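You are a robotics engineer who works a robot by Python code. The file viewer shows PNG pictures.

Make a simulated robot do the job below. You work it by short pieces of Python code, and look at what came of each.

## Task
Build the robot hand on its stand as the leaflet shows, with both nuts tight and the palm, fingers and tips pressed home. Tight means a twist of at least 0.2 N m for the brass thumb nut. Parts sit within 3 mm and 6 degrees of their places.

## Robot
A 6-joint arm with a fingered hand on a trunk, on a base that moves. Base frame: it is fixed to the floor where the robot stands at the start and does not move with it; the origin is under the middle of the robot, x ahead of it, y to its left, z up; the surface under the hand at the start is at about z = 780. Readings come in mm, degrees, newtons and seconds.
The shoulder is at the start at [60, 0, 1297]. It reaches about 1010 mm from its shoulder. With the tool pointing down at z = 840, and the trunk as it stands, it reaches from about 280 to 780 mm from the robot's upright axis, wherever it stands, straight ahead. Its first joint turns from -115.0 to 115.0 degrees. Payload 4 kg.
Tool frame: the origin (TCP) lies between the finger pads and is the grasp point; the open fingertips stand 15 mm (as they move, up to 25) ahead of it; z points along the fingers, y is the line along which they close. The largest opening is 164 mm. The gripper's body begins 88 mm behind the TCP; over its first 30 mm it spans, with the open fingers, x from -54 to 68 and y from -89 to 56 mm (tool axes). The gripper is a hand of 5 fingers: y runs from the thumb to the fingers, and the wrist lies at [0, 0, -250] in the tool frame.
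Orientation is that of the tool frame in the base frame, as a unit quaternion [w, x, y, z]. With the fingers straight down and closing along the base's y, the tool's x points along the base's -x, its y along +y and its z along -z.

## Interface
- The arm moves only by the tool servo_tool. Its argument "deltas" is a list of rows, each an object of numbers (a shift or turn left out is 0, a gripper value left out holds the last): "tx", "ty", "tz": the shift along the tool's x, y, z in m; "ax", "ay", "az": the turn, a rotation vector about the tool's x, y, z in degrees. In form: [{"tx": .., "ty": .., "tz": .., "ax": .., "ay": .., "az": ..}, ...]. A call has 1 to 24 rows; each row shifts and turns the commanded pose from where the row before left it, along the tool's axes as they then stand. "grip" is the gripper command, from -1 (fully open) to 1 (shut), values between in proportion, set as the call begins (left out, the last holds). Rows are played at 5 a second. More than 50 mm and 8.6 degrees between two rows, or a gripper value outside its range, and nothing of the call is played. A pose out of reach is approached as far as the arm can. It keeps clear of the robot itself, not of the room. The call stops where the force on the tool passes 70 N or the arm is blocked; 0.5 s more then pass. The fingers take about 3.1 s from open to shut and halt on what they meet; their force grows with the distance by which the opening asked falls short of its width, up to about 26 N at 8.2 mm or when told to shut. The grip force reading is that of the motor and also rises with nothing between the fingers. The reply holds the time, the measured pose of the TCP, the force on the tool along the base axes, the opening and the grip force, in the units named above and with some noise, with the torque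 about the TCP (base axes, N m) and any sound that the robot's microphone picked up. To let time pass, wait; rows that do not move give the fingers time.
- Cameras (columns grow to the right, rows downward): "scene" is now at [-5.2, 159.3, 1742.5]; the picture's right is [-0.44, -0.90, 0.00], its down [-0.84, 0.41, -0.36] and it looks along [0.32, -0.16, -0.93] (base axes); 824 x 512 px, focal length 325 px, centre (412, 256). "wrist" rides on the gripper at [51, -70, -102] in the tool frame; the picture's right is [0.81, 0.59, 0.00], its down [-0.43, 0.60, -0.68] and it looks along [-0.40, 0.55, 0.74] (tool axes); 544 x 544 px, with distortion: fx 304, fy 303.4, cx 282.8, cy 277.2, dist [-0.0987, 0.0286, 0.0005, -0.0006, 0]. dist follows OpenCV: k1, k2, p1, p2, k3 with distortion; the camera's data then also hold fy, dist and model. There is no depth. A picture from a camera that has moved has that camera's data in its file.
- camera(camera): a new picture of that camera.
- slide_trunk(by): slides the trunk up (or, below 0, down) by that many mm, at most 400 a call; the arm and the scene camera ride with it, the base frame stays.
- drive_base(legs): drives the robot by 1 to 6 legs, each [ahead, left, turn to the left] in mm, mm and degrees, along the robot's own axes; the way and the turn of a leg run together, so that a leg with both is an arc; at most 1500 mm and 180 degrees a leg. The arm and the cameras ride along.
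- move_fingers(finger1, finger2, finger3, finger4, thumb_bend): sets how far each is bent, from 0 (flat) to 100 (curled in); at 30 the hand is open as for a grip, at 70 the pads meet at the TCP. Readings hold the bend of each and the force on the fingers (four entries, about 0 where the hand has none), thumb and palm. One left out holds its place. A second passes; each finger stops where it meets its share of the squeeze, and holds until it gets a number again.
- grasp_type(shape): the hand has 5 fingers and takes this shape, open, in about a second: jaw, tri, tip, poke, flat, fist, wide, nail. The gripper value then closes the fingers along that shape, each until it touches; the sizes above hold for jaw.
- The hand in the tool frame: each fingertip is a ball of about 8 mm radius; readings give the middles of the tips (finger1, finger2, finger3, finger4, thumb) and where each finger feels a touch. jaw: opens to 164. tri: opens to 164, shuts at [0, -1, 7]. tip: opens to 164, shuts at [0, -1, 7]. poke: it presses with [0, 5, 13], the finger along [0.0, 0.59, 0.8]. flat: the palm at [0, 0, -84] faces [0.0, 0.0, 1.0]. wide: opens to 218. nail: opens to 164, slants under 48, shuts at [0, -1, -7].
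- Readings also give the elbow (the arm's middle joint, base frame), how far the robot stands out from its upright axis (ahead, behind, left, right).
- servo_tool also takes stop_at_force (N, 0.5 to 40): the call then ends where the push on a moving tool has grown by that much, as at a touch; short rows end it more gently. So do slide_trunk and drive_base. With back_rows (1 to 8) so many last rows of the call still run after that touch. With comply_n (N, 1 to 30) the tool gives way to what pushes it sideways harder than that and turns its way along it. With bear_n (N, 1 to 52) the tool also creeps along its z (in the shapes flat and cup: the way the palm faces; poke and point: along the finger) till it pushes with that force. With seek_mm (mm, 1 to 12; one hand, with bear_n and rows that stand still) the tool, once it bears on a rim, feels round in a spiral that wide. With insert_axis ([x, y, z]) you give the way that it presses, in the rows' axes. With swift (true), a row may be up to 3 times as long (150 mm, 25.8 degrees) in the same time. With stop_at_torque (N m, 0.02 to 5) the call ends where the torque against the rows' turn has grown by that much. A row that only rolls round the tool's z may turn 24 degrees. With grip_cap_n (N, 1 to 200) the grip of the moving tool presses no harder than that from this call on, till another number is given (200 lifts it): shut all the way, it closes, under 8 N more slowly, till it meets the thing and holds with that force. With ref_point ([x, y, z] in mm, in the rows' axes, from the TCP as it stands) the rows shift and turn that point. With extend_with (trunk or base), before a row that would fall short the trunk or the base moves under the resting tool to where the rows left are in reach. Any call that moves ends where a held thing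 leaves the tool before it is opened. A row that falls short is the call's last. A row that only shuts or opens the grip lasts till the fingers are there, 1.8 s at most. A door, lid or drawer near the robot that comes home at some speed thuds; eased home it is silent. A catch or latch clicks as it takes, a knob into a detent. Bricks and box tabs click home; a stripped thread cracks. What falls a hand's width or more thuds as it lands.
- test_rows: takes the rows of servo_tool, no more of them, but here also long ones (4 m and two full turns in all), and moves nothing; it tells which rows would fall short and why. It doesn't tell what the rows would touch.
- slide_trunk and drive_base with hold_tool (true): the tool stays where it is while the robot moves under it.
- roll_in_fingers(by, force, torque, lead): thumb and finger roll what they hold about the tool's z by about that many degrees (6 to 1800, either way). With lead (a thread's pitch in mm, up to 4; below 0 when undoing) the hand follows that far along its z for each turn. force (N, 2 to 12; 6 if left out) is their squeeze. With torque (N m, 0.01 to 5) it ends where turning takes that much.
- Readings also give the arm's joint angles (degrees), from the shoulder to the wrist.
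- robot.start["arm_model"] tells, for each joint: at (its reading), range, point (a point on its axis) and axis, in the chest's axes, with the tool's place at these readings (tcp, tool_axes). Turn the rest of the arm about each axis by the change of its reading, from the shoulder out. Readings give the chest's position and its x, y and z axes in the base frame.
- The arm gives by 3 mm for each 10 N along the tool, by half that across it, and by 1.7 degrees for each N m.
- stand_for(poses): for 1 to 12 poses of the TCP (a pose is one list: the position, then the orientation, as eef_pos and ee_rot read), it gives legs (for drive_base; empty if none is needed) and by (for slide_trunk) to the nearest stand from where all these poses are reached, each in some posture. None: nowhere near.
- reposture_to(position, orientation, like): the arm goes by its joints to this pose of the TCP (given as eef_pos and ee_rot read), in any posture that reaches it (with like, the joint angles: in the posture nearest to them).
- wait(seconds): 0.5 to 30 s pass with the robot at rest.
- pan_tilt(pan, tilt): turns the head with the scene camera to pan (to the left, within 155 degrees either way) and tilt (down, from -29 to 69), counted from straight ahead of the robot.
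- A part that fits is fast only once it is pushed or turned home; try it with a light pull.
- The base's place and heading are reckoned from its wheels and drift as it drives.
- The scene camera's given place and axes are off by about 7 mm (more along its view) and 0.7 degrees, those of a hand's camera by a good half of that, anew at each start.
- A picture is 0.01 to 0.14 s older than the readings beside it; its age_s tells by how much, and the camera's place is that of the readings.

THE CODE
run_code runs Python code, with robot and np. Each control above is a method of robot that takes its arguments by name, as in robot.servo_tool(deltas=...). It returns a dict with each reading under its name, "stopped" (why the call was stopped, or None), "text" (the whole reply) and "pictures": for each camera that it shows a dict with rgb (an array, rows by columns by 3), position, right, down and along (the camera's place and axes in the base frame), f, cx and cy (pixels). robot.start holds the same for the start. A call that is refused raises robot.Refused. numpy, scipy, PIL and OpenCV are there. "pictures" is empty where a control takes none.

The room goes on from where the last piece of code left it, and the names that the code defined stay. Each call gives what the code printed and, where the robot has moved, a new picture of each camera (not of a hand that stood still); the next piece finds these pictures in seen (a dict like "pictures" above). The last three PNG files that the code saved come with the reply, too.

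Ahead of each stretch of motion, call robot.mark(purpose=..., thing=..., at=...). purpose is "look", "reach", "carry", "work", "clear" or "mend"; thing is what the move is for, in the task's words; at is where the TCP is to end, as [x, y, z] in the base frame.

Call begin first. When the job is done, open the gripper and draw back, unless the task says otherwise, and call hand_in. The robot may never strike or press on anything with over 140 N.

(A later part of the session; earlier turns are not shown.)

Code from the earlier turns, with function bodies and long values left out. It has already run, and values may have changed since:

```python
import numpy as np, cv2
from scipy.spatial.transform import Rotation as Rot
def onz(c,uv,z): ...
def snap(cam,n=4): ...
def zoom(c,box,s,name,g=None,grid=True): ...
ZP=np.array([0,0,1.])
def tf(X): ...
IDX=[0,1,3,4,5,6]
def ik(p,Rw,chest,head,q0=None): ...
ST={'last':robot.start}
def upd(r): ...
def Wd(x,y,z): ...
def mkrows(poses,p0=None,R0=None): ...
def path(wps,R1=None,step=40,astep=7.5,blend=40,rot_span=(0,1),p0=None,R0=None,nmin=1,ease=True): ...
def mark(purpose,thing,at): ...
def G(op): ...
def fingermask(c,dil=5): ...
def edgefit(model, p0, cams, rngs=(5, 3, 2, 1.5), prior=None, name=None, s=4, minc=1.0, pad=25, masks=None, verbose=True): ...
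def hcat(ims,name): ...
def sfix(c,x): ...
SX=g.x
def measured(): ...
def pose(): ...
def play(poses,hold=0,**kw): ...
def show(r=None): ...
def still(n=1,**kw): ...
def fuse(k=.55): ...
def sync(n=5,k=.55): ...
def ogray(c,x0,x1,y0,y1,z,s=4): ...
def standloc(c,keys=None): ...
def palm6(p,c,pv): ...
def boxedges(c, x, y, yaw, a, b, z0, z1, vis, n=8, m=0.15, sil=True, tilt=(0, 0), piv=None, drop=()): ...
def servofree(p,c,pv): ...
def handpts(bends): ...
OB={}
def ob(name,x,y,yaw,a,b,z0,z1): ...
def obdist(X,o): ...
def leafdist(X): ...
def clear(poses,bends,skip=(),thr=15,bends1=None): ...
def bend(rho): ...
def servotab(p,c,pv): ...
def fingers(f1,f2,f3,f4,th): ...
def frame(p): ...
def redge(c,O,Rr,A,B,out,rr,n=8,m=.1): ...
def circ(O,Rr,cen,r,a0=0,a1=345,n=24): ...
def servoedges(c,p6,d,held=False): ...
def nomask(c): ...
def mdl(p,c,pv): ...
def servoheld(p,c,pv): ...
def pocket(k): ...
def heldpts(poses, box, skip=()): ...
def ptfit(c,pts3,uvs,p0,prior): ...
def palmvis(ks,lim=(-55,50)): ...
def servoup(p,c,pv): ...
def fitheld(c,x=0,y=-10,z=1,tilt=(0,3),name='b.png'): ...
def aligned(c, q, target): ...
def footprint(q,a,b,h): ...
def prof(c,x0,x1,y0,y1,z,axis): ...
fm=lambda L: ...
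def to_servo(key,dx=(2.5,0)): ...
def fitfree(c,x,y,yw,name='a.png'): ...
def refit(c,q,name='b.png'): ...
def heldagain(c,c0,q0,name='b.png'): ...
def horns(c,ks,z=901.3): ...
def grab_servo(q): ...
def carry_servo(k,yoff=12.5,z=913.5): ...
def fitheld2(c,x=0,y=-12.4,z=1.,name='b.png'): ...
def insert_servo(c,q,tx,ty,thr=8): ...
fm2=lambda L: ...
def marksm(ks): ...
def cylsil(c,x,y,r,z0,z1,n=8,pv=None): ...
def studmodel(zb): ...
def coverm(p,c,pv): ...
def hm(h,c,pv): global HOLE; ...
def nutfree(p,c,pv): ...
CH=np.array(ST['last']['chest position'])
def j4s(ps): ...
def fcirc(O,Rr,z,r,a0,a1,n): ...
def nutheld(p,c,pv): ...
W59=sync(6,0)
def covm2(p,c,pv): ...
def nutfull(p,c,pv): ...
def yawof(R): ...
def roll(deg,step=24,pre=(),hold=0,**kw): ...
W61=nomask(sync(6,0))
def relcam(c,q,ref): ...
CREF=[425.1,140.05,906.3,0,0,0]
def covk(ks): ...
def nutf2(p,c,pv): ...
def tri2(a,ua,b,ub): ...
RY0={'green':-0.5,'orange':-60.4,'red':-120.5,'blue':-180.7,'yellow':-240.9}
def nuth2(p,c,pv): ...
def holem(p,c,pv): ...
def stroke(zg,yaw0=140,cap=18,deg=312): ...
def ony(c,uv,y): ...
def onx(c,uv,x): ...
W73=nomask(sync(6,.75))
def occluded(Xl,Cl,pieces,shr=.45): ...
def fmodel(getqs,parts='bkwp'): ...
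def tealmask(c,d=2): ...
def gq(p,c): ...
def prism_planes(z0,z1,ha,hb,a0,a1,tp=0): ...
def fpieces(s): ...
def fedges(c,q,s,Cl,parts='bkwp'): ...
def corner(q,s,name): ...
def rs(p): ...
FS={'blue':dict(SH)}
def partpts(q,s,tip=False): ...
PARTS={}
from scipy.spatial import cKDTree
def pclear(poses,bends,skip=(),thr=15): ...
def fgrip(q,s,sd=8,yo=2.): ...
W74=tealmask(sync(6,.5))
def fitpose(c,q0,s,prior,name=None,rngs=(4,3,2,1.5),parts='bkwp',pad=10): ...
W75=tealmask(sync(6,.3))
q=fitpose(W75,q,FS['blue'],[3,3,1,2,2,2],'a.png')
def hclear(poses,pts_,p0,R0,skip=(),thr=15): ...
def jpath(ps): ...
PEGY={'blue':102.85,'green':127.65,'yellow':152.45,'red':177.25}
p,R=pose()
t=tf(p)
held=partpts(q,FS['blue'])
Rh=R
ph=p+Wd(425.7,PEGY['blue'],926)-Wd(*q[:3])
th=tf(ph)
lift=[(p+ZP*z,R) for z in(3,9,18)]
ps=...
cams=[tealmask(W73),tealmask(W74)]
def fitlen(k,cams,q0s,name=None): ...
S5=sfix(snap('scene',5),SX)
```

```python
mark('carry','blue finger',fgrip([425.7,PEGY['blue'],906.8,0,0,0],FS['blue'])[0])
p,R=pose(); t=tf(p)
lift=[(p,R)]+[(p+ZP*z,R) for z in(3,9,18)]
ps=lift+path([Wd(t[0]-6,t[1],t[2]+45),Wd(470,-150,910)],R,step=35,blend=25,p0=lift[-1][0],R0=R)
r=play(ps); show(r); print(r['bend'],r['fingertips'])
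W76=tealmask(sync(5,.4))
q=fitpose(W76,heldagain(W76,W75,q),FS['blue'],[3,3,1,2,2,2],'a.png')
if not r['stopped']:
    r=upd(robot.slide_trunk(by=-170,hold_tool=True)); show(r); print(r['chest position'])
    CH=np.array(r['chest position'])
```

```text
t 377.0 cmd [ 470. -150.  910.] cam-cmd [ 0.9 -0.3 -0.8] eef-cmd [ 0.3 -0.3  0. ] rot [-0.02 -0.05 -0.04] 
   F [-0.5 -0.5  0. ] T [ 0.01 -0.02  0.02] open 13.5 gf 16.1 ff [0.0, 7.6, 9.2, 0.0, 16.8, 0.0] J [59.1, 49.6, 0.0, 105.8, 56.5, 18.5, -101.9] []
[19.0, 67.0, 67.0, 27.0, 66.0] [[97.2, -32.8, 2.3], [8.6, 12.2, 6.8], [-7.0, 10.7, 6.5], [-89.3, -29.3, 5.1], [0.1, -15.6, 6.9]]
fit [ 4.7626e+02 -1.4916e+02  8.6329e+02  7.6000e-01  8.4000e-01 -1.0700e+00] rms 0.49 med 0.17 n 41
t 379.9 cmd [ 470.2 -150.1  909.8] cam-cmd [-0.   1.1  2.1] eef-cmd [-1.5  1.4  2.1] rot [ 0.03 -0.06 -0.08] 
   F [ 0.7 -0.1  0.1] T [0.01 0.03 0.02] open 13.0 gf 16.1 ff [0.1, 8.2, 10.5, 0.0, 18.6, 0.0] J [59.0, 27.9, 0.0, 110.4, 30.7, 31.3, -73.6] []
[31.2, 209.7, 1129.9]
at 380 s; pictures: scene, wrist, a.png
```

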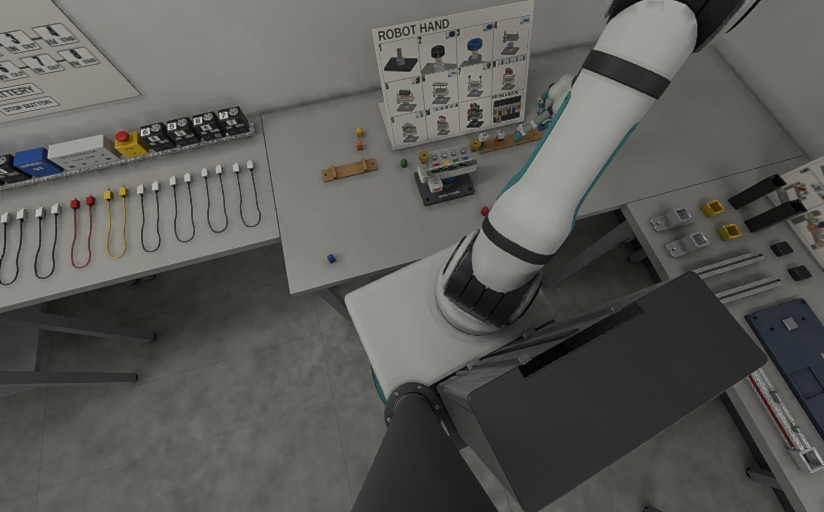

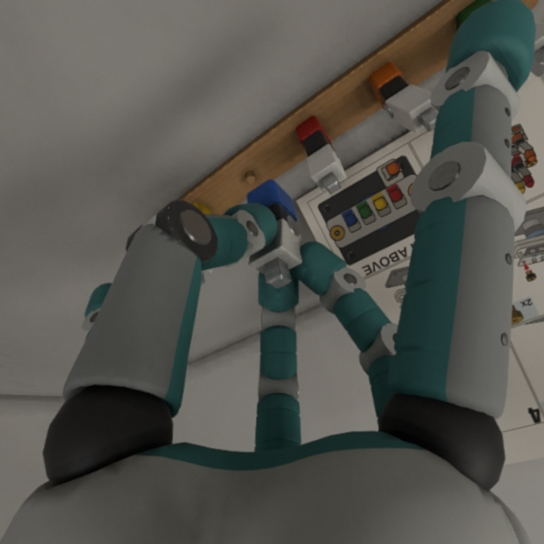

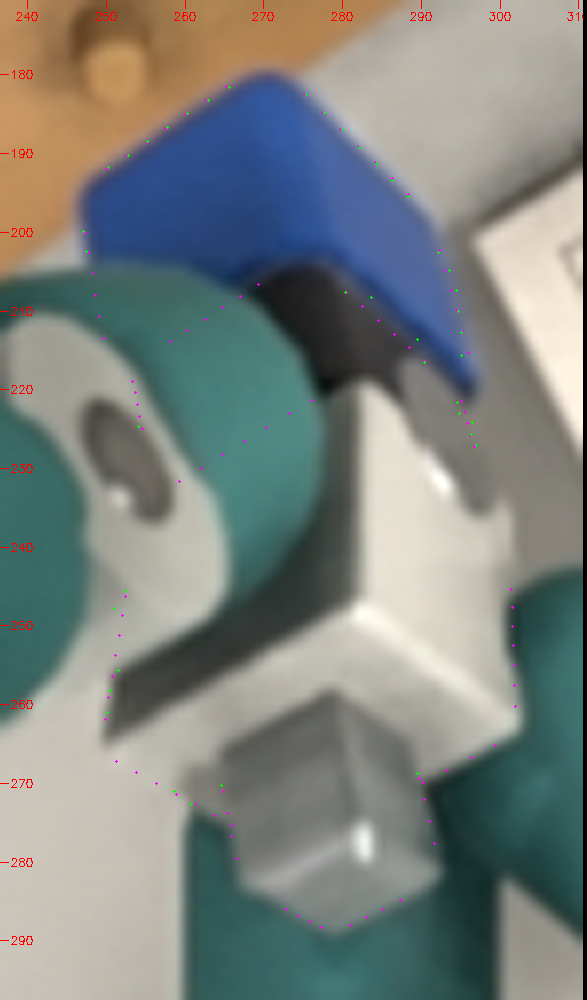

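```python
qh=heldagain(sync(1,.7),W76,q) if False else None
fuse(.7); Wt=sync(1,0); qn=heldagain(Wt,W76,q)
p,R=pose(); ph,Rh=aligned(Wt,qn,[425.7,PEGY['blue'],926,0,0,0]); th=tf(ph); print(th)
held=partpts(qn,FS['blue'])
ps=path([Wd(430,30,998),Wd(th[0],th[1]-2,998),ph],Rh,step=42,blend=35)
print(len(ps),hclear(ps,held,p,R),pclear(ps,[28,66,66,28,66]),clear(ps,[28,66,66,28,66])); print(jpath(ps))
r=play(ps,hold=2); show(r)
W77=tealmask(sync(6,.55))
q=fitpose(W77,heldagain(W77,W76,q),FS['blue'],[3,3,1,2,2,2],'a.png')
zoom(W77,(200,80,420,300),5,'b.png')
```

```text
[420.52879294 102.65094277 972.6510807 ]
9 {'nut2': (8.0, [421.0, 102.0, 981.0]), 'peg0': (8.8, [421.0, 103.0, 973.0]), 'peg1': (14.9, [421.0, 103.0, 973.0])} {} {'nut2': (11.7, 'f1.2', [445.0, -38.0, 965.0])}
[[58, 26, 112, 31, 31, -73], [56, 22, 117, 30, 30, -70], [54, 16, 122, 29, 29, -67], [51, 10, 127, 26, 29, -62], [47, 4, 132, 23, 30, -55], [43, -1, 136, 20, 30, -48], [37, -5, 139, 17, 29, -40], [33, -6, 142, 15, 26, -34], [33, -4, 143, 16, 24, -35]]
t 383.0 cmd [420.5 102.7 972.7] cam-cmd [ 0.7 -1.1 -0.9] eef-cmd [ 0.9 -0.9 -1.6] rot [ 0.02 -0.07  0.2 ] 
   F [-0.3 -1.5 -0.4] T [-0.02 -0.02  0.  ] open 13.0 gf 15.8 ff [0.0, 8.2, 10.3, 0.0, 18.6, 0.0] J [32.9, -4.3, 0.0, 142.7, 15.8, 23.7, -35.1] ['mean force: [-0.13, 0.21, -0.57]']
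fit [ 4.259e+02  1.025e+02  9.253e+02 -4.900e-01  2.000e-02 -7.600e-01] rms 0.36 med 0.24 n 43
at 383 s; pictures: scene, wrist, a.png, b.png
```

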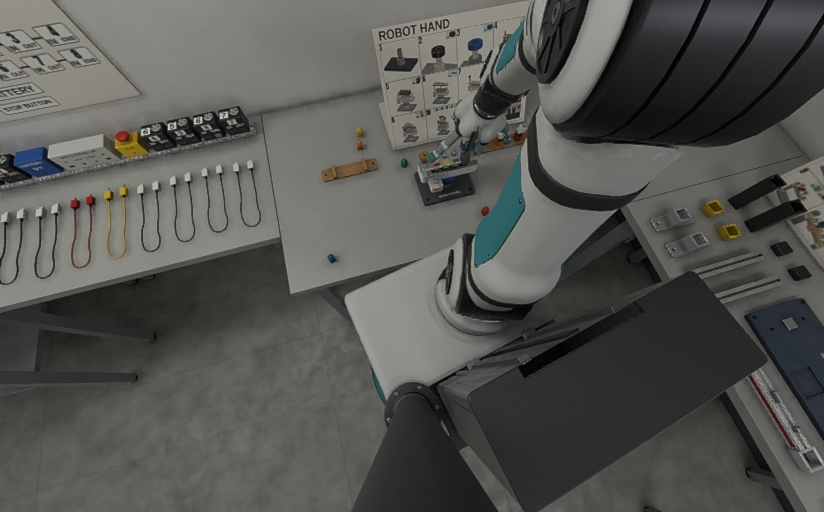

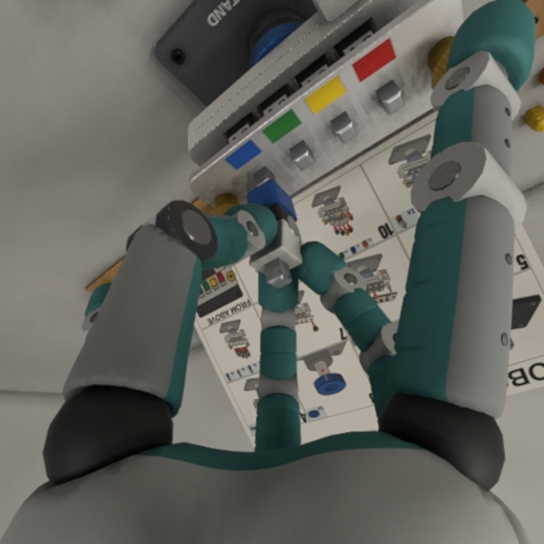

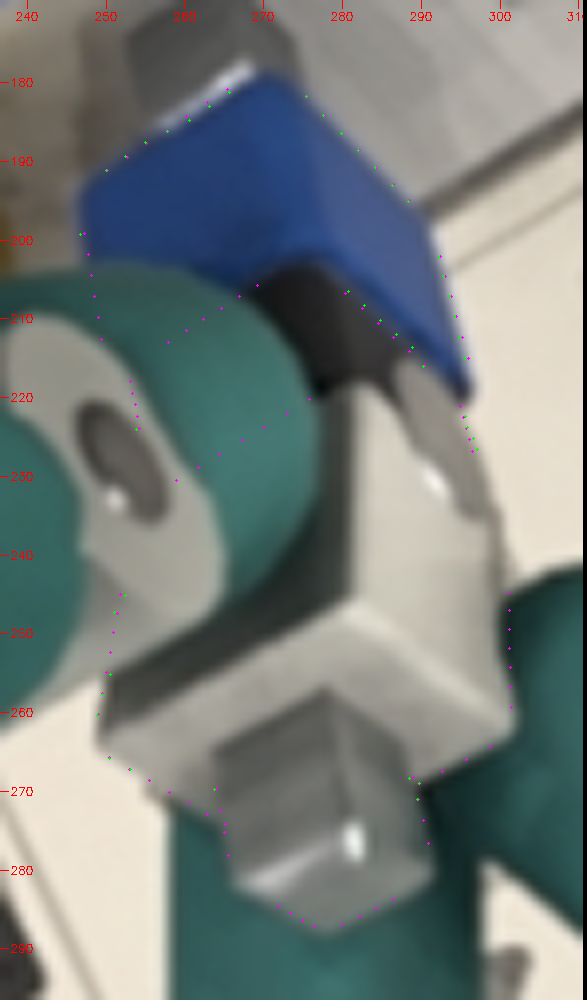

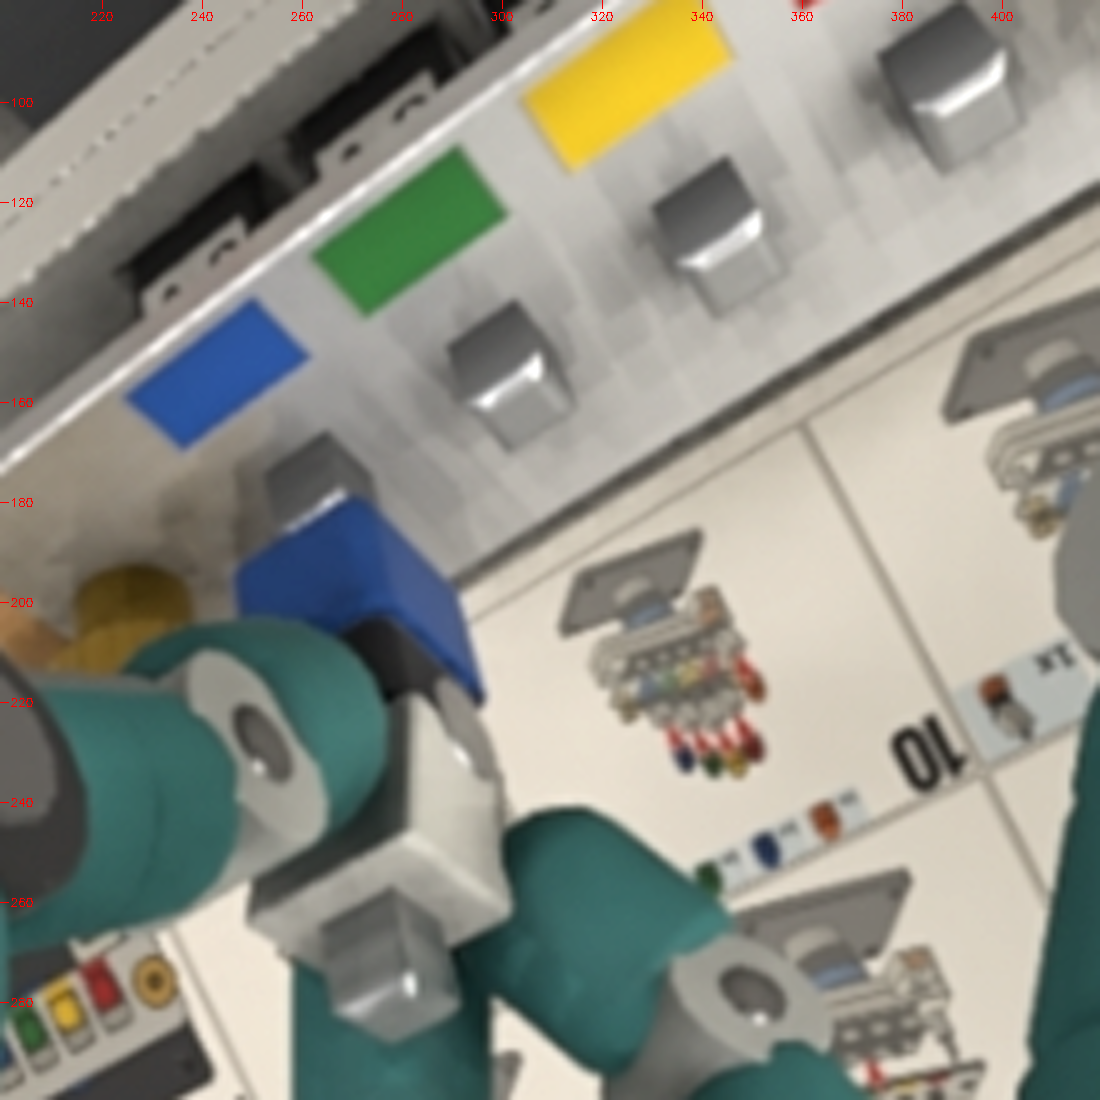

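```python
def thumbmask(c):
    m=fingermask(c,2); m[:,283:]=False; m[256:,:]=False; m[:195,:]=False; c['_m']=m; return c
def covfit(c,ks,name=None):
    d=nomask(dict(c)); return edgefit(covk(ks),CREF[:2]+[906.8,0,0,0],[d],rngs=(6,4,2,1.5),prior=[5,5,3,1,.3,.3],name=name)
def pegat(qc,k,z=0):
    O,Rr=frame(qc); return np.r_[tf(O+Rr@np.array([.55,(k-1.5)*24.82,z])),qc[3:]]
c=thumbmask(W77)
qc=covfit(c,(0,1,2,3),'b.png')
q=fitpose(c,q,FS['blue'],[3,3,.7,2,2,2],'a.png',rngs=(2,1.5,1.5))
T=pegat(qc,0); print(T.round(2),(T-q).round(2))
for uv in((252.5,174),(265.3,166),(289,149.5),(302.5,140),(330,122),(345,111)): print(tf(onz(c,uv,qc[2])).round(1))
```

```text
fit [ 4.2482e+02  1.3969e+02  9.0797e+02 -5.5000e-01  2.0000e-02 -4.0000e-02] rms 0.12 med 0.1 n 88
fit [ 4.2575e+02  1.0257e+02  9.2546e+02 -6.3000e-01  8.0000e-02 -7.1000e-01] rms 0.33 med 0.2 n 65
[ 4.2501e+02  1.0245e+02  9.0795e+02 -5.5000e-01  2.0000e-02 -4.0000e-02] [ -0.74  -0.12 -17.5    0.07  -0.06   0.67]
[420.3  98.1 908. ]
[420.9 106.8 908. ]
[421.1 122.7 908. ]
[421.  131.4 908. ]
[421.5 147.7 908. ]
[421.2 156.5 908. ]
at 383 s; pictures: b.png, a.png
```

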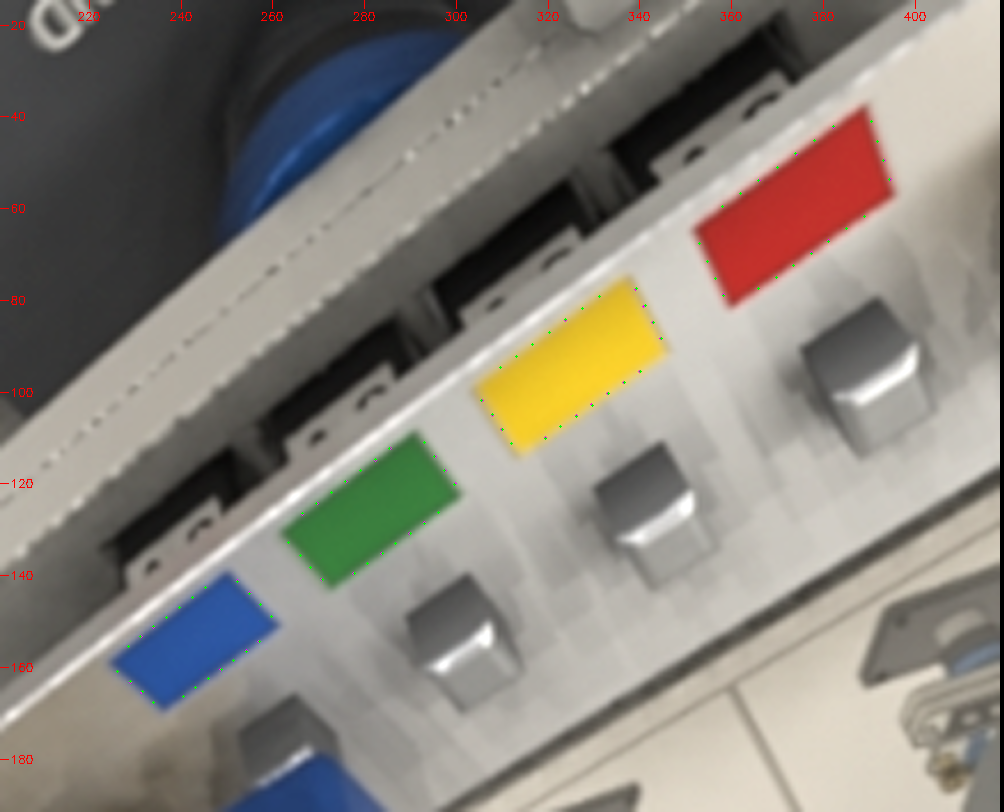

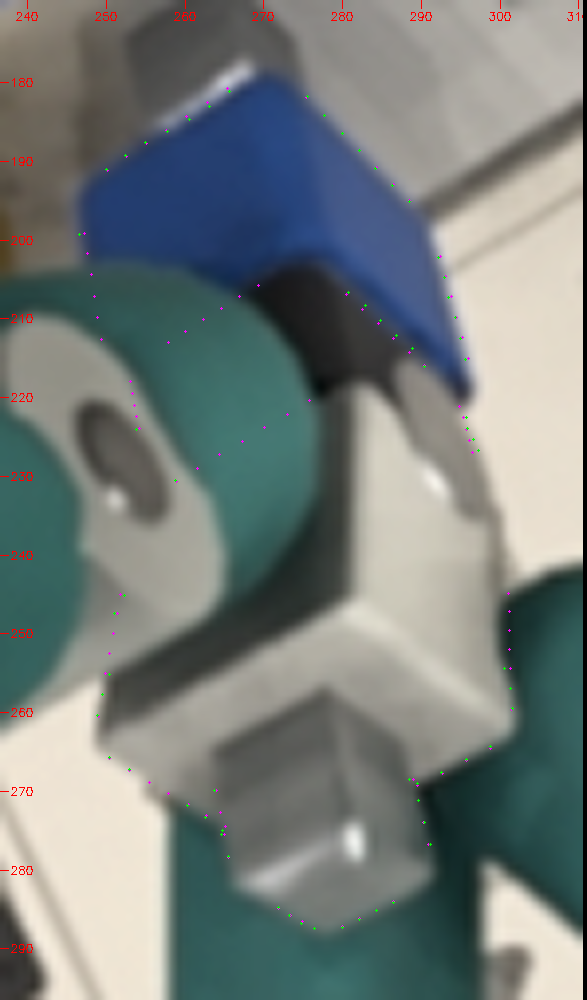

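```python
def insert(c,q,T,zs,**kw):
    ps=[aligned(c,q,np.r_[T[:2],T[2]+z,T[3:]]) for z in zs]; r=play(ps,**kw); show(r)
    p0=ps[-1][0]; print('  height over seat',round(float(tf(pose()[0]-p0)[2]+zs[-1]),1),'meas',round(float(tf(measured()[0]-p0)[2]+zs[-1]),1),r['fingertips'][1:3],r['fingertips'][4]); return r
T2=T+[.3,0,-.5,0,0,-.3]
r=insert(c,q,T2,(14,11.5,9.5,7.5,5.5,3.5,2,.5,-1,-2.5,-4),stop_at_force=8)
W78=thumbmask(sync(6,.3))
q1=fitpose(W78,heldagain(W78,c,q),FS['blue'],[3,3,.7,2,2,2],'a.png',rngs=(3,2,1.5))
qc1=covfit(W78,(0,1,2)); print((pegat(qc1,0)-q1).round(2))
```

```text
t 385.9 cmd [420.8 102.  953.9] cam-cmd [0.4 0.2 0.1] eef-cmd [-0.9 -0.1 -0.1] rot [-0.4   0.01  0.18] 
   F [0.5 2.2 2.6] T [0.04 0.03 0.01] open 14.3 gf 15.8 ff [0.0, 9.1, 11.8, 0.0, 20.0, 0.0] J [33.0, -1.8, 0.0, 143.5, 18.3, 20.6, -38.0] ['heard: snap', "stopped in row 11: the force on the tool changed by as much as was asked; the commanded pose now lies on the row's line, as far along as the tool got"]
  height over seat -0.1 meas -0.1 [[9.9, 10.8, 6.2], [-7.9, 11.4, 7.5]] [0.2, -15.4, 6.1]
fit [ 4.2441e+02  1.0301e+02  9.0823e+02 -2.0000e-02 -1.9000e-01 -2.0000e-02] rms 0.4 med 0.16 n 65
fit [ 4.2272e+02  1.3960e+02  9.0698e+02 -6.1000e-01  3.0000e-02 -0.0000e+00] rms 0.29 med 0.07 n 44
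[-1.54 -0.64 -1.27 -0.58  0.22  0.02]
at 386 s; pictures: scene, wrist, a.png
```

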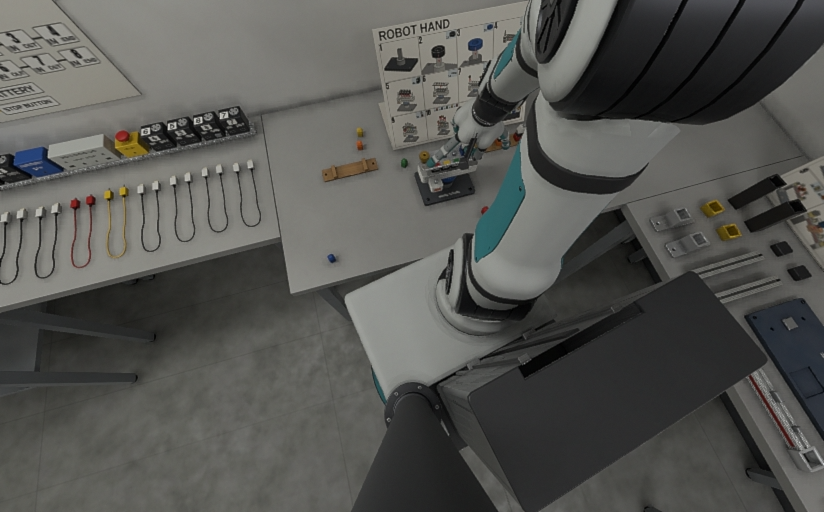

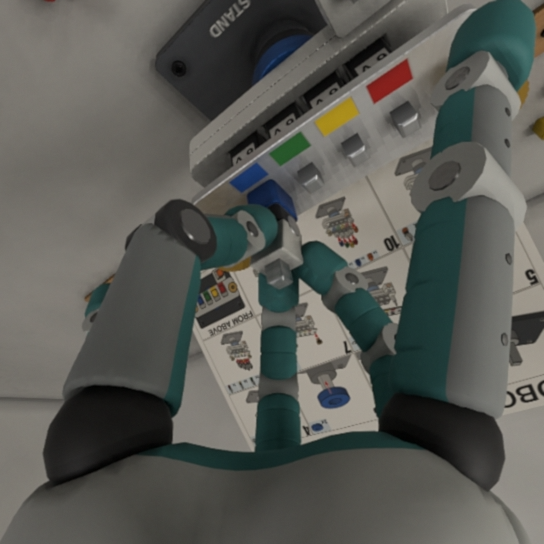

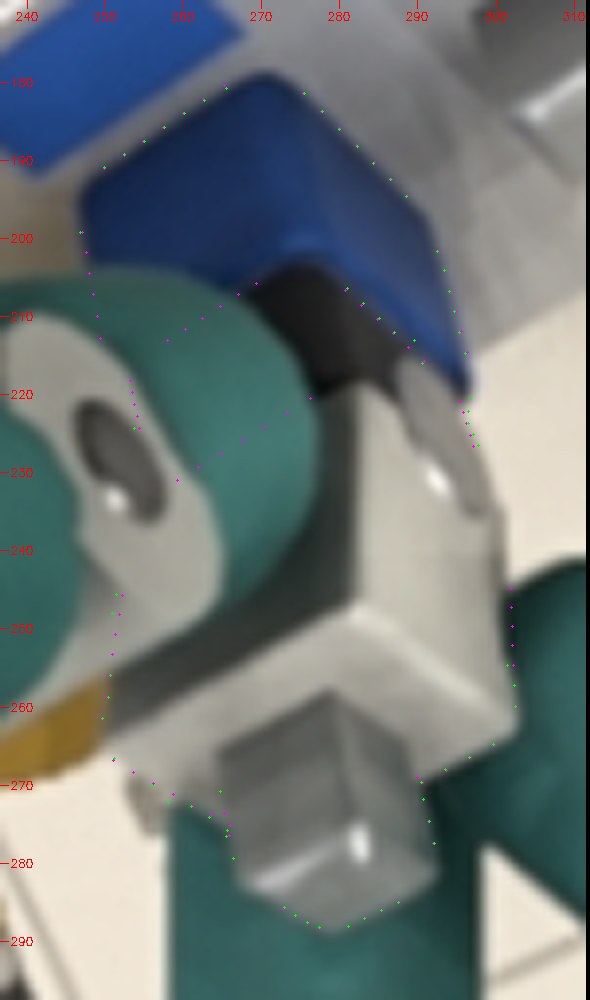

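```python
qc1=edgefit(covk((0,1,2,3)),qc,[nomask(dict(W78))],rngs=(3,2,1.5),prior=[5,5,3,1,.3,.3]); print((pegat(qc1,0)-q1).round(2))
def setpart(k,tip=False):
    PARTS['m_'+k]=partpts([425.6,PEGY[k],907,0,0,0],FS[k],tip)
setpart('blue'); OB.pop('peg0',None)
FS['green'].update(Hk=34.4,Hw=62.,d=8.); FS['orange'].update(Hk=27.6,Hw=50.,d=8.)
RQ={k:np.array([515.8,y+.5,785.6,-90 if k=='orange' else 0,0,0]) for k,y in RY0.items()}
for k in('red','green','yellow','orange'): PARTS[k]=partpts(RQ[k],FS[k])
def reachplan(k,back=28):
    p,R=pose(); t=tf(p); pg,Rg=fgrip(RQ[k],FS[k]); a=p-R[:,2]*back+ZP*8; b=pg-Rg[:,2]*45
    ta,tb=tf(a),tf(b)
    return path([a,Wd(ta[0]+8,ta[1]-45,ta[2]+10),Wd(tb[0]-8,tb[1]+25,tb[2]+35),b,pg-Rg[:,2]*24],Rg,step=42,blend=30,rot_span=(.15,.8)),pg,Rg
ps,pg,Rg=reachplan('red')
print(len(ps),pclear([pose()]+ps,[0,60,60,0,60]),clear(ps,[0,60,60,0,60]),jpath(ps))
```

```text
fit [ 4.2560e+02  1.3955e+02  9.0692e+02 -5.2000e-01  1.0000e-02 -7.0000e-02] rms 0.1 med 0.07 n 86
[ 1.4  -0.69 -1.31 -0.49  0.19 -0.05]
10 {'red': (13.7, 'f5.2', [503.0, -120.0, 867.0]), 'm_blue': (-7.3, 'f1.2', [452.0, -14.0, 962.0])} {'nut2': (0.7, 'f1.2', [471.0, -57.0, 941.0])} [[33, -4, 143, 16, 23, -35], [35, -7, 142, 15, 28, -37], [40, -3, 137, 18, 29, -44], [44, 3, 133, 20, 29, -49], [47, 10, 128, 22, 29, -53], [49, 16, 122, 23, 29, -57], [51, 22, 117, 23, 30, -59], [52, 28, 111, 24, 30, -61], [53, 32, 109, 25, 28, -64], [53, 34, 108, 26, 27, -64]]
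at 386 s; pictures: none, as the robot has not moved
```

```python
def reachplan(k,zt,back=30,hov=22):
    p,R=pose(); t=tf(p); pg,Rg=fgrip(RQ[k],FS[k]); a=p-R[:,2]*back+ZP*5; b=pg-Rg[:,2]*55
    ta,tb=tf(a),tf(b); yb=min(-25,tb[1]+50)
    W_=[a,Wd(ta[0],ta[1]-30,zt)]+([Wd(440,-15,zt-5)] if tb[1]<-50 else [Wd(465,tb[1]+15,zt-5)])+[b,pg-Rg[:,2]*hov]
    return path(W_,Rg,step=44,blend=40,rot_span=(.15,.8)),pg,Rg
ps,pg,Rg=reachplan('red',1003)
cl=(pclear([pose()]+ps,[0,60,60,0,60]),clear(ps,[0,60,60,0,60])); print(len(ps),cl,jpath(ps))
if min([v[0] for d in cl for v in d.values()]+[99])>6:
    mark('clear','blue finger',ps[1][0])
    r=still(2,grip=G(38))
    mark('reach','red finger',pg)
    ps=ps[:-1]+path([pg],Rg,step=18,p0=ps[-2][0],R0=Rg)
    ps=ps[:-1]+[(pg-Rg[:,2]*0,Rg)]
    print(pclear(ps,[0,60,60,0,60]))
```

```text
10 ({'red': (12.6, 'f5.2', [503.0, -120.0, 865.0]), 'm_blue': (8.0, 'f5.2', [418.0, 102.0, 964.0])}, {'nut2': (12.7, 'f1.2', [464.0, -63.0, 952.0])}) [[33, -4, 144, 16, 23, -35], [36, -8, 142, 15, 28, -37], [41, -4, 138, 17, 31, -44], [45, 1, 132, 19, 32, -49], [48, 7, 127, 20, 33, -53], [50, 14, 122, 22, 31, -57], [52, 21, 117, 23, 31, -60], [53, 28, 112, 24, 30, -62], [53, 33, 108, 25, 28, -64], [53, 35, 108, 26, 27, -65]]
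t 387.6 cmd [420.8 102.  953.9] cam-cmd [ 0.8  0.5 -0.3] eef-cmd [-0.5  0.3 -0.5] rot [-0.26 -0.    0.13] 
   F [0.2 0.5 0.1] T [ 0.01  0.01 -0.01] open 39.3 gf 0.0 ff [0.0, 0.0, 0.0, 0.0, 0.0, 0.1] J [32.8, -1.8, 0.0, 143.5, 18.1, 20.6, -37.7] ['mean force: [-0.03, 0.08, 0.82]']
{'red': (9.1, 'f5.2', [507.0, -120.0, 853.0]), 'm_blue': (8.2, 'f5.2', [417.0, 102.0, 968.0])}
at 388 s; pictures: scene, wrist
```

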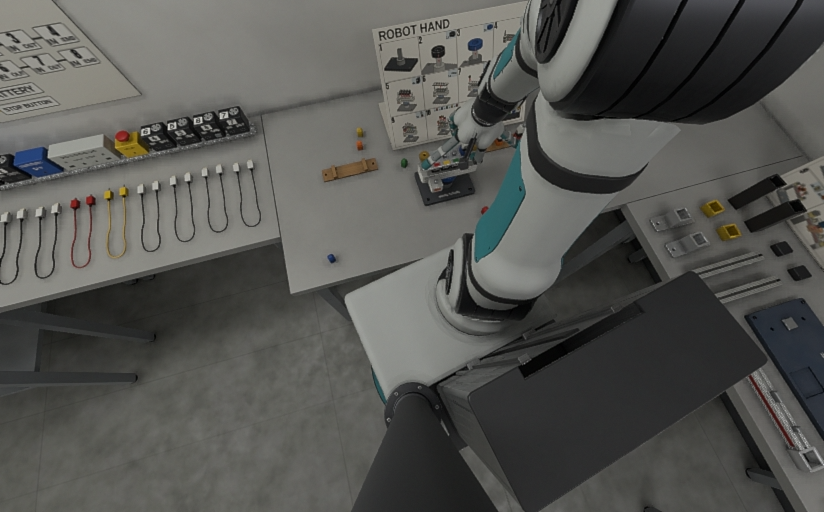

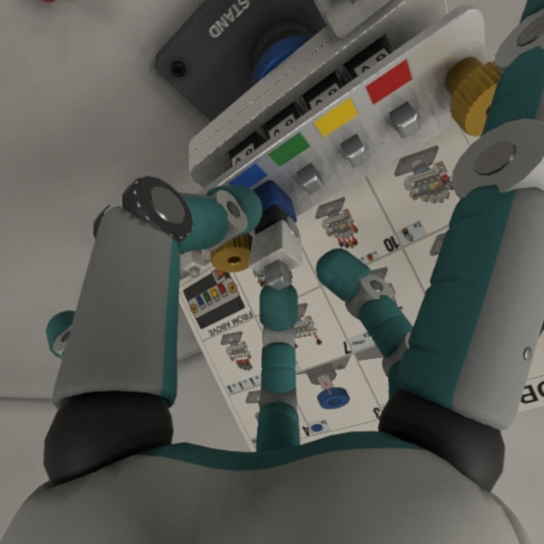

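```python
ps,pg,Rg=reachplan('red',1003,hov=0)
print(pclear([pose()]+ps,[0,60,60,0,60]),clear(ps,[0,60,60,0,60]))
r=play(ps,hold=1); show(r)
W79=tealmask(sync(6,.6))
def fitpart(c,k,q0,name='a.png',rngs=(6,4,3,2,1.5),pr=(3,3,.5,1,.2,.2)):
    def g(p,c):
        s=dict(FS[k]); s['Hk'],s['Hw']=p[6:8]; return p[:6],s
    p=edgefit(fmodel(g),np.r_[q0,FS[k]['Hk'],FS[k]['Hw']],[c],rngs=rngs,prior=list(pr)+[1,.7],name=name,pad=10)
    return p[:6],p[6:]
q,h=fitpart(W79,'red',RQ['red'])
pg2,Rg2=fgrip(q,FS['red']); print(tf(pg2-pose()[0]),h)
```

```text
{'red': (9.1, 'f5.2', [508.0, -120.0, 851.0]), 'm_blue': (8.0, 'f5.2', [417.0, 102.0, 965.0])} {'nut2': (12.5, 'f1.2', [464.0, -63.0, 952.0])}
t 390.8 cmd [ 510.1 -120.   844. ] cam-cmd [ 1.2  0.8 -1.5] eef-cmd [ 0.8  0.8 -0.3] rot [ 0.   -0.03 -0.21] 
   F [-0.3  0.9  0.7] T [-0.02  0.04 -0.01] open 38.9 gf 0.0 ff [0.0, 0.0, 0.1, 0.2, 0.0, 0.1] J [52.3, 37.3, 0.0, 106.5, 27.7, 25.4, -66.0] []
fit [ 5.1547e+02 -1.1950e+02  7.8555e+02  4.9000e-01  1.0000e-02 -3.0000e-02
  3.2760e+01  5.9260e+01] rms 0.33 med 0.2 n 69
[-0.96134707 -0.03866558  0.47378632] [32.7570685  59.25747341]
at 391 s; pictures: scene, wrist, a.png
```

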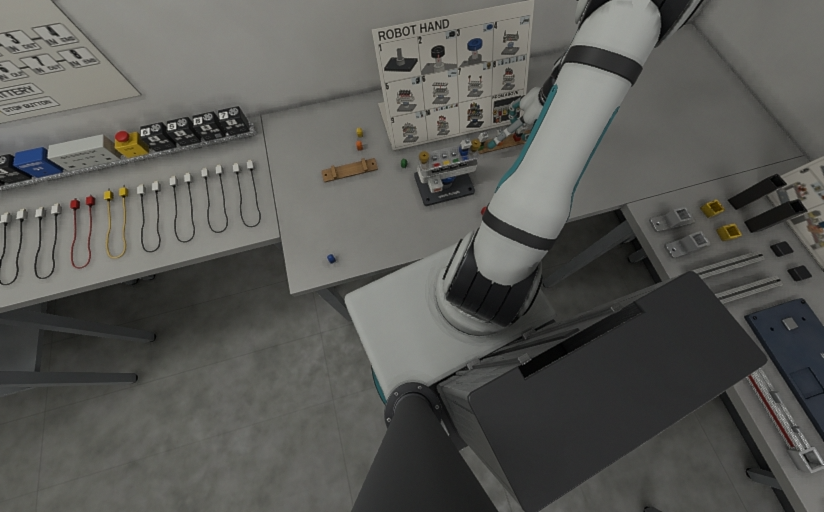

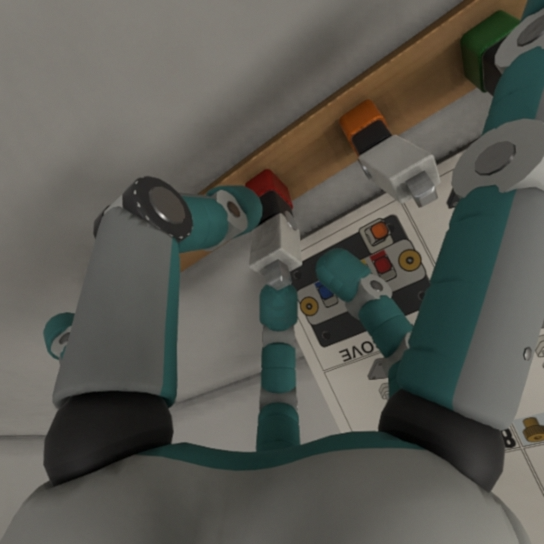

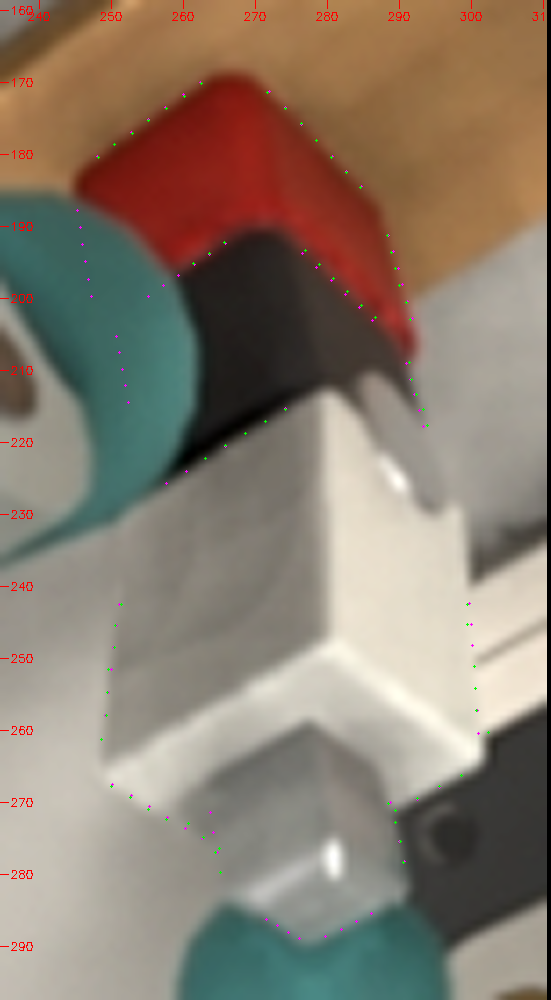

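```python
p,R=pose()
r=play([(p+Wd(-.6,0,.3),R)],hold=5,grip=1,grip_cap_n=16); show(r); print(r['bend'],r['fingertips'])
W80=thumbmask(sync(6,.3))
q=fitpose(W80,q,FS['red'],[3,3,.5,2,2,2],'a.png',rngs=(3,2,1.5))
def carryplan(c,q,k,wps,hov=924.5):
    p,R=pose(); held=partpts(q,FS[k]); off=p-Wd(*q[:3])
    lift=[(p+ZP*z,R) for z in(3,9,18)]
    ps=lift+path([Wd(*w)+off for w in wps]+[Wd(425.6,PEGY[k],hov)+off],R,step=42,blend=35,p0=lift[-1][0],R0=R)
    cl=(hclear(ps[2:],held,p,R),pclear(ps,[28,66,66,28,66]),clear(ps,[28,66,66,28,66])); print(len(ps),*cl,sep='\n'); print(jpath(ps)[-3:])
    return ps
PARTS.pop('red')
ps=carryplan(W80,q,'red',[(510,-120,860),(470,10,948),(462,150,950),(428,177,948)])
```

```text
t 393.5 cmd [ 510.1 -119.5  843.8] cam-cmd [ 0.5 -0.2  0.5] eef-cmd [-0.7 -0.7  0.3] rot [-0.02  0.04 -0.14] 
   F [-0.6  0.3 -0.7] T [-0.02 -0.02 -0.01] open 16.2 gf 15.3 ff [0.1, 7.9, 7.2, 0.0, 15.1, 0.1] J [52.4, 37.2, 0.0, 106.6, 27.8, 25.5, -66.1] ['mean force: [0.28, 0.01, -0.23]']
[21.0, 66.0, 66.0, 19.0, 66.0] [[95.9, -30.9, 1.9], [8.9, 13.1, 5.9], [-8.8, 12.9, 5.8], [-96.7, -32.4, 2.4], [0.3, -13.6, 6.3]]
fit [ 5.1713e+02 -1.2021e+02  7.8631e+02  1.2400e+00  3.0000e-02 -7.0000e-02] rms 0.39 med 0.2 n 80
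15
{'nut1': (8.2, [419.0, 178.0, 982.0]), 'peg3': (7.4, [419.0, 178.0, 982.0]), 'peg2': (14.1, [419.0, 178.0, 982.0])}
{'m_blue': (12.0, 'f4.2', [419.0, 178.0, 982.0])}
{}
[[22, -7, 139, 6, 31, -16], [19, -10, 143, 5, 29, -13], [19, -8, 144, 6, 27, -14]]
at 394 s; pictures: scene, wrist, a.png
```

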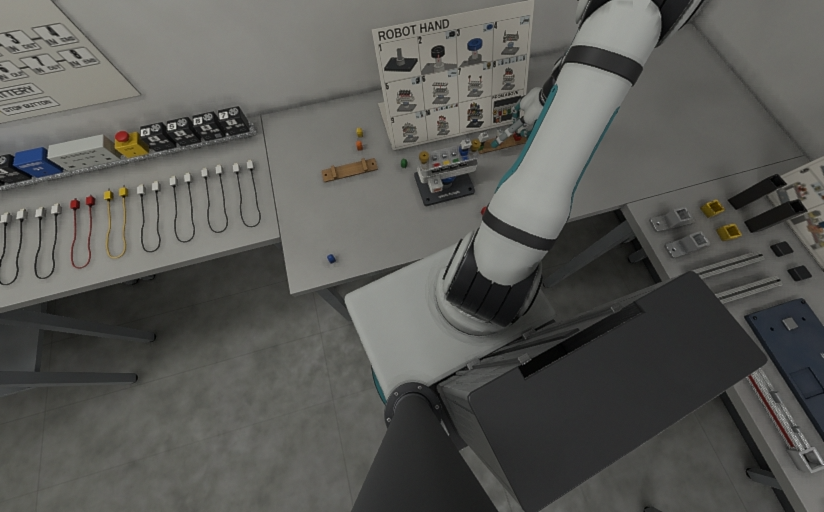

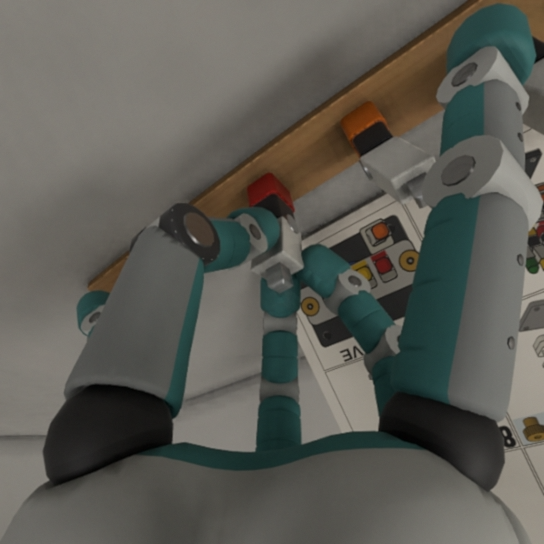

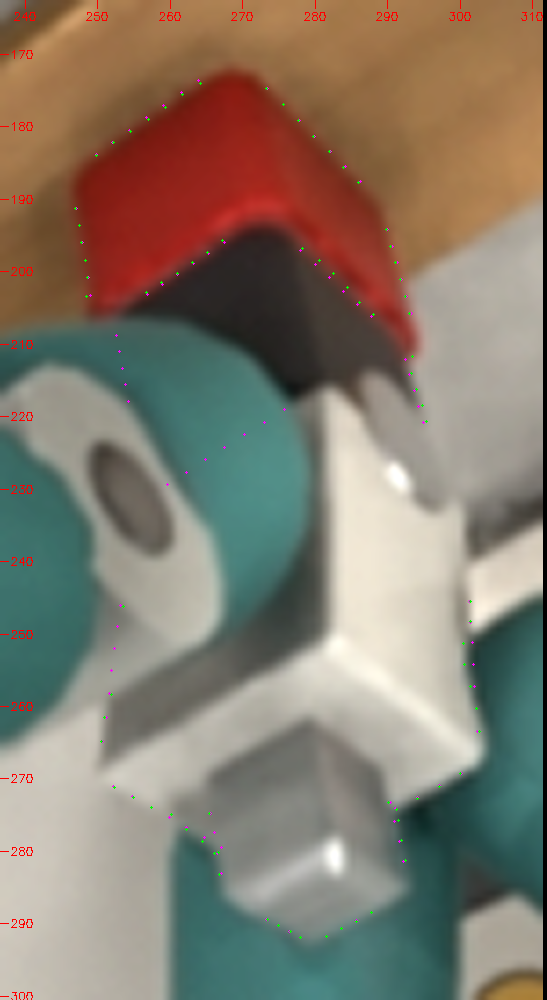

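```python
def seatclear(c,q,k):
    ps=[aligned(c,q,[425.6,PEGY[k],z,0,0,0]) for z in(925,905)]
    for b in(0,15,28): print(b,pclear(ps,[b,66,66,b,66]),clear(ps,[b,66,66,b,66]))
    print('open',pclear(ps,[0,60,60,0,60]),clear(ps,[0,60,60,0,60]))
seatclear(W80,q,'red')
```

```text
0 {} {}
15 {} {}
28 {'m_blue': (8.5, 'f4.2', [419.0, 178.0, 968.0])} {}
open {} {}
at 394 s; pictures: none, as the robot has not moved
```

```python
KI={'blue':0,'green':1,'yellow':2,'red':3}
def hovermeas(c0,q0,k,ks,names=('a.png','b.png')):
    c=thumbmask(sync(6,.55)); q=fitpose(c,heldagain(c,c0,q0),FS[k],[3,3,.5,2,2,2],names[0],rngs=(4,3,2,1.5))
    d=nomask(dict(c)); qc=edgefit(covk(ks),[425.3,139.7,907,-.5,0,0],[d],rngs=(4,3,2,1.5),prior=[5,5,.7,1,.3,.3],name=names[1])
    T=pegat(qc,KI[k]); print('T',T.round(2),'T-q',(T-q).round(2)); return c,q,T
mark('carry','red finger',fgrip([425.6,PEGY['red'],907,0,0,0],FS['red'])[0])
r=play(ps,hold=2); show(r)
W81,q,T=hovermeas(W80,q,'red',(0,1,2,3))
```

```text
t 397.8 cmd [418.6 177.8 982.1] cam-cmd [ 0.9 -0.1  0.8] eef-cmd [ 0.3 -0.2  0.3] rot [ 0.05 -0.05 -0.14] 
   F [-0.5  0.  -0.7] T [ 0.   -0.01  0.  ] open 16.4 gf 16.3 ff [0.0, 9.0, 7.6, 0.0, 16.7, 0.1] J [19.7, -8.3, 0.0, 144.1, 6.0, 27.0, -14.2] ['mean force: [-0.02, 0.03, -0.32]']
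fit [ 4.2551e+02  1.7732e+02  9.2493e+02  1.2900e+00 -6.0000e-02 -2.5000e-01] rms 0.46 med 0.27 n 79
fit [ 4.2457e+02  1.3954e+02  9.0710e+02 -1.0400e+00  3.0000e-02 -3.0000e-02] rms 0.53 med 0.28 n 71
T [ 4.2580e+02  1.7675e+02  9.0712e+02 -1.0400e+00  3.0000e-02 -3.0000e-02] T-q [  0.29  -0.56 -17.81  -2.33   0.09   0.23]
at 398 s; pictures: scene, wrist, a.png, b.png
```

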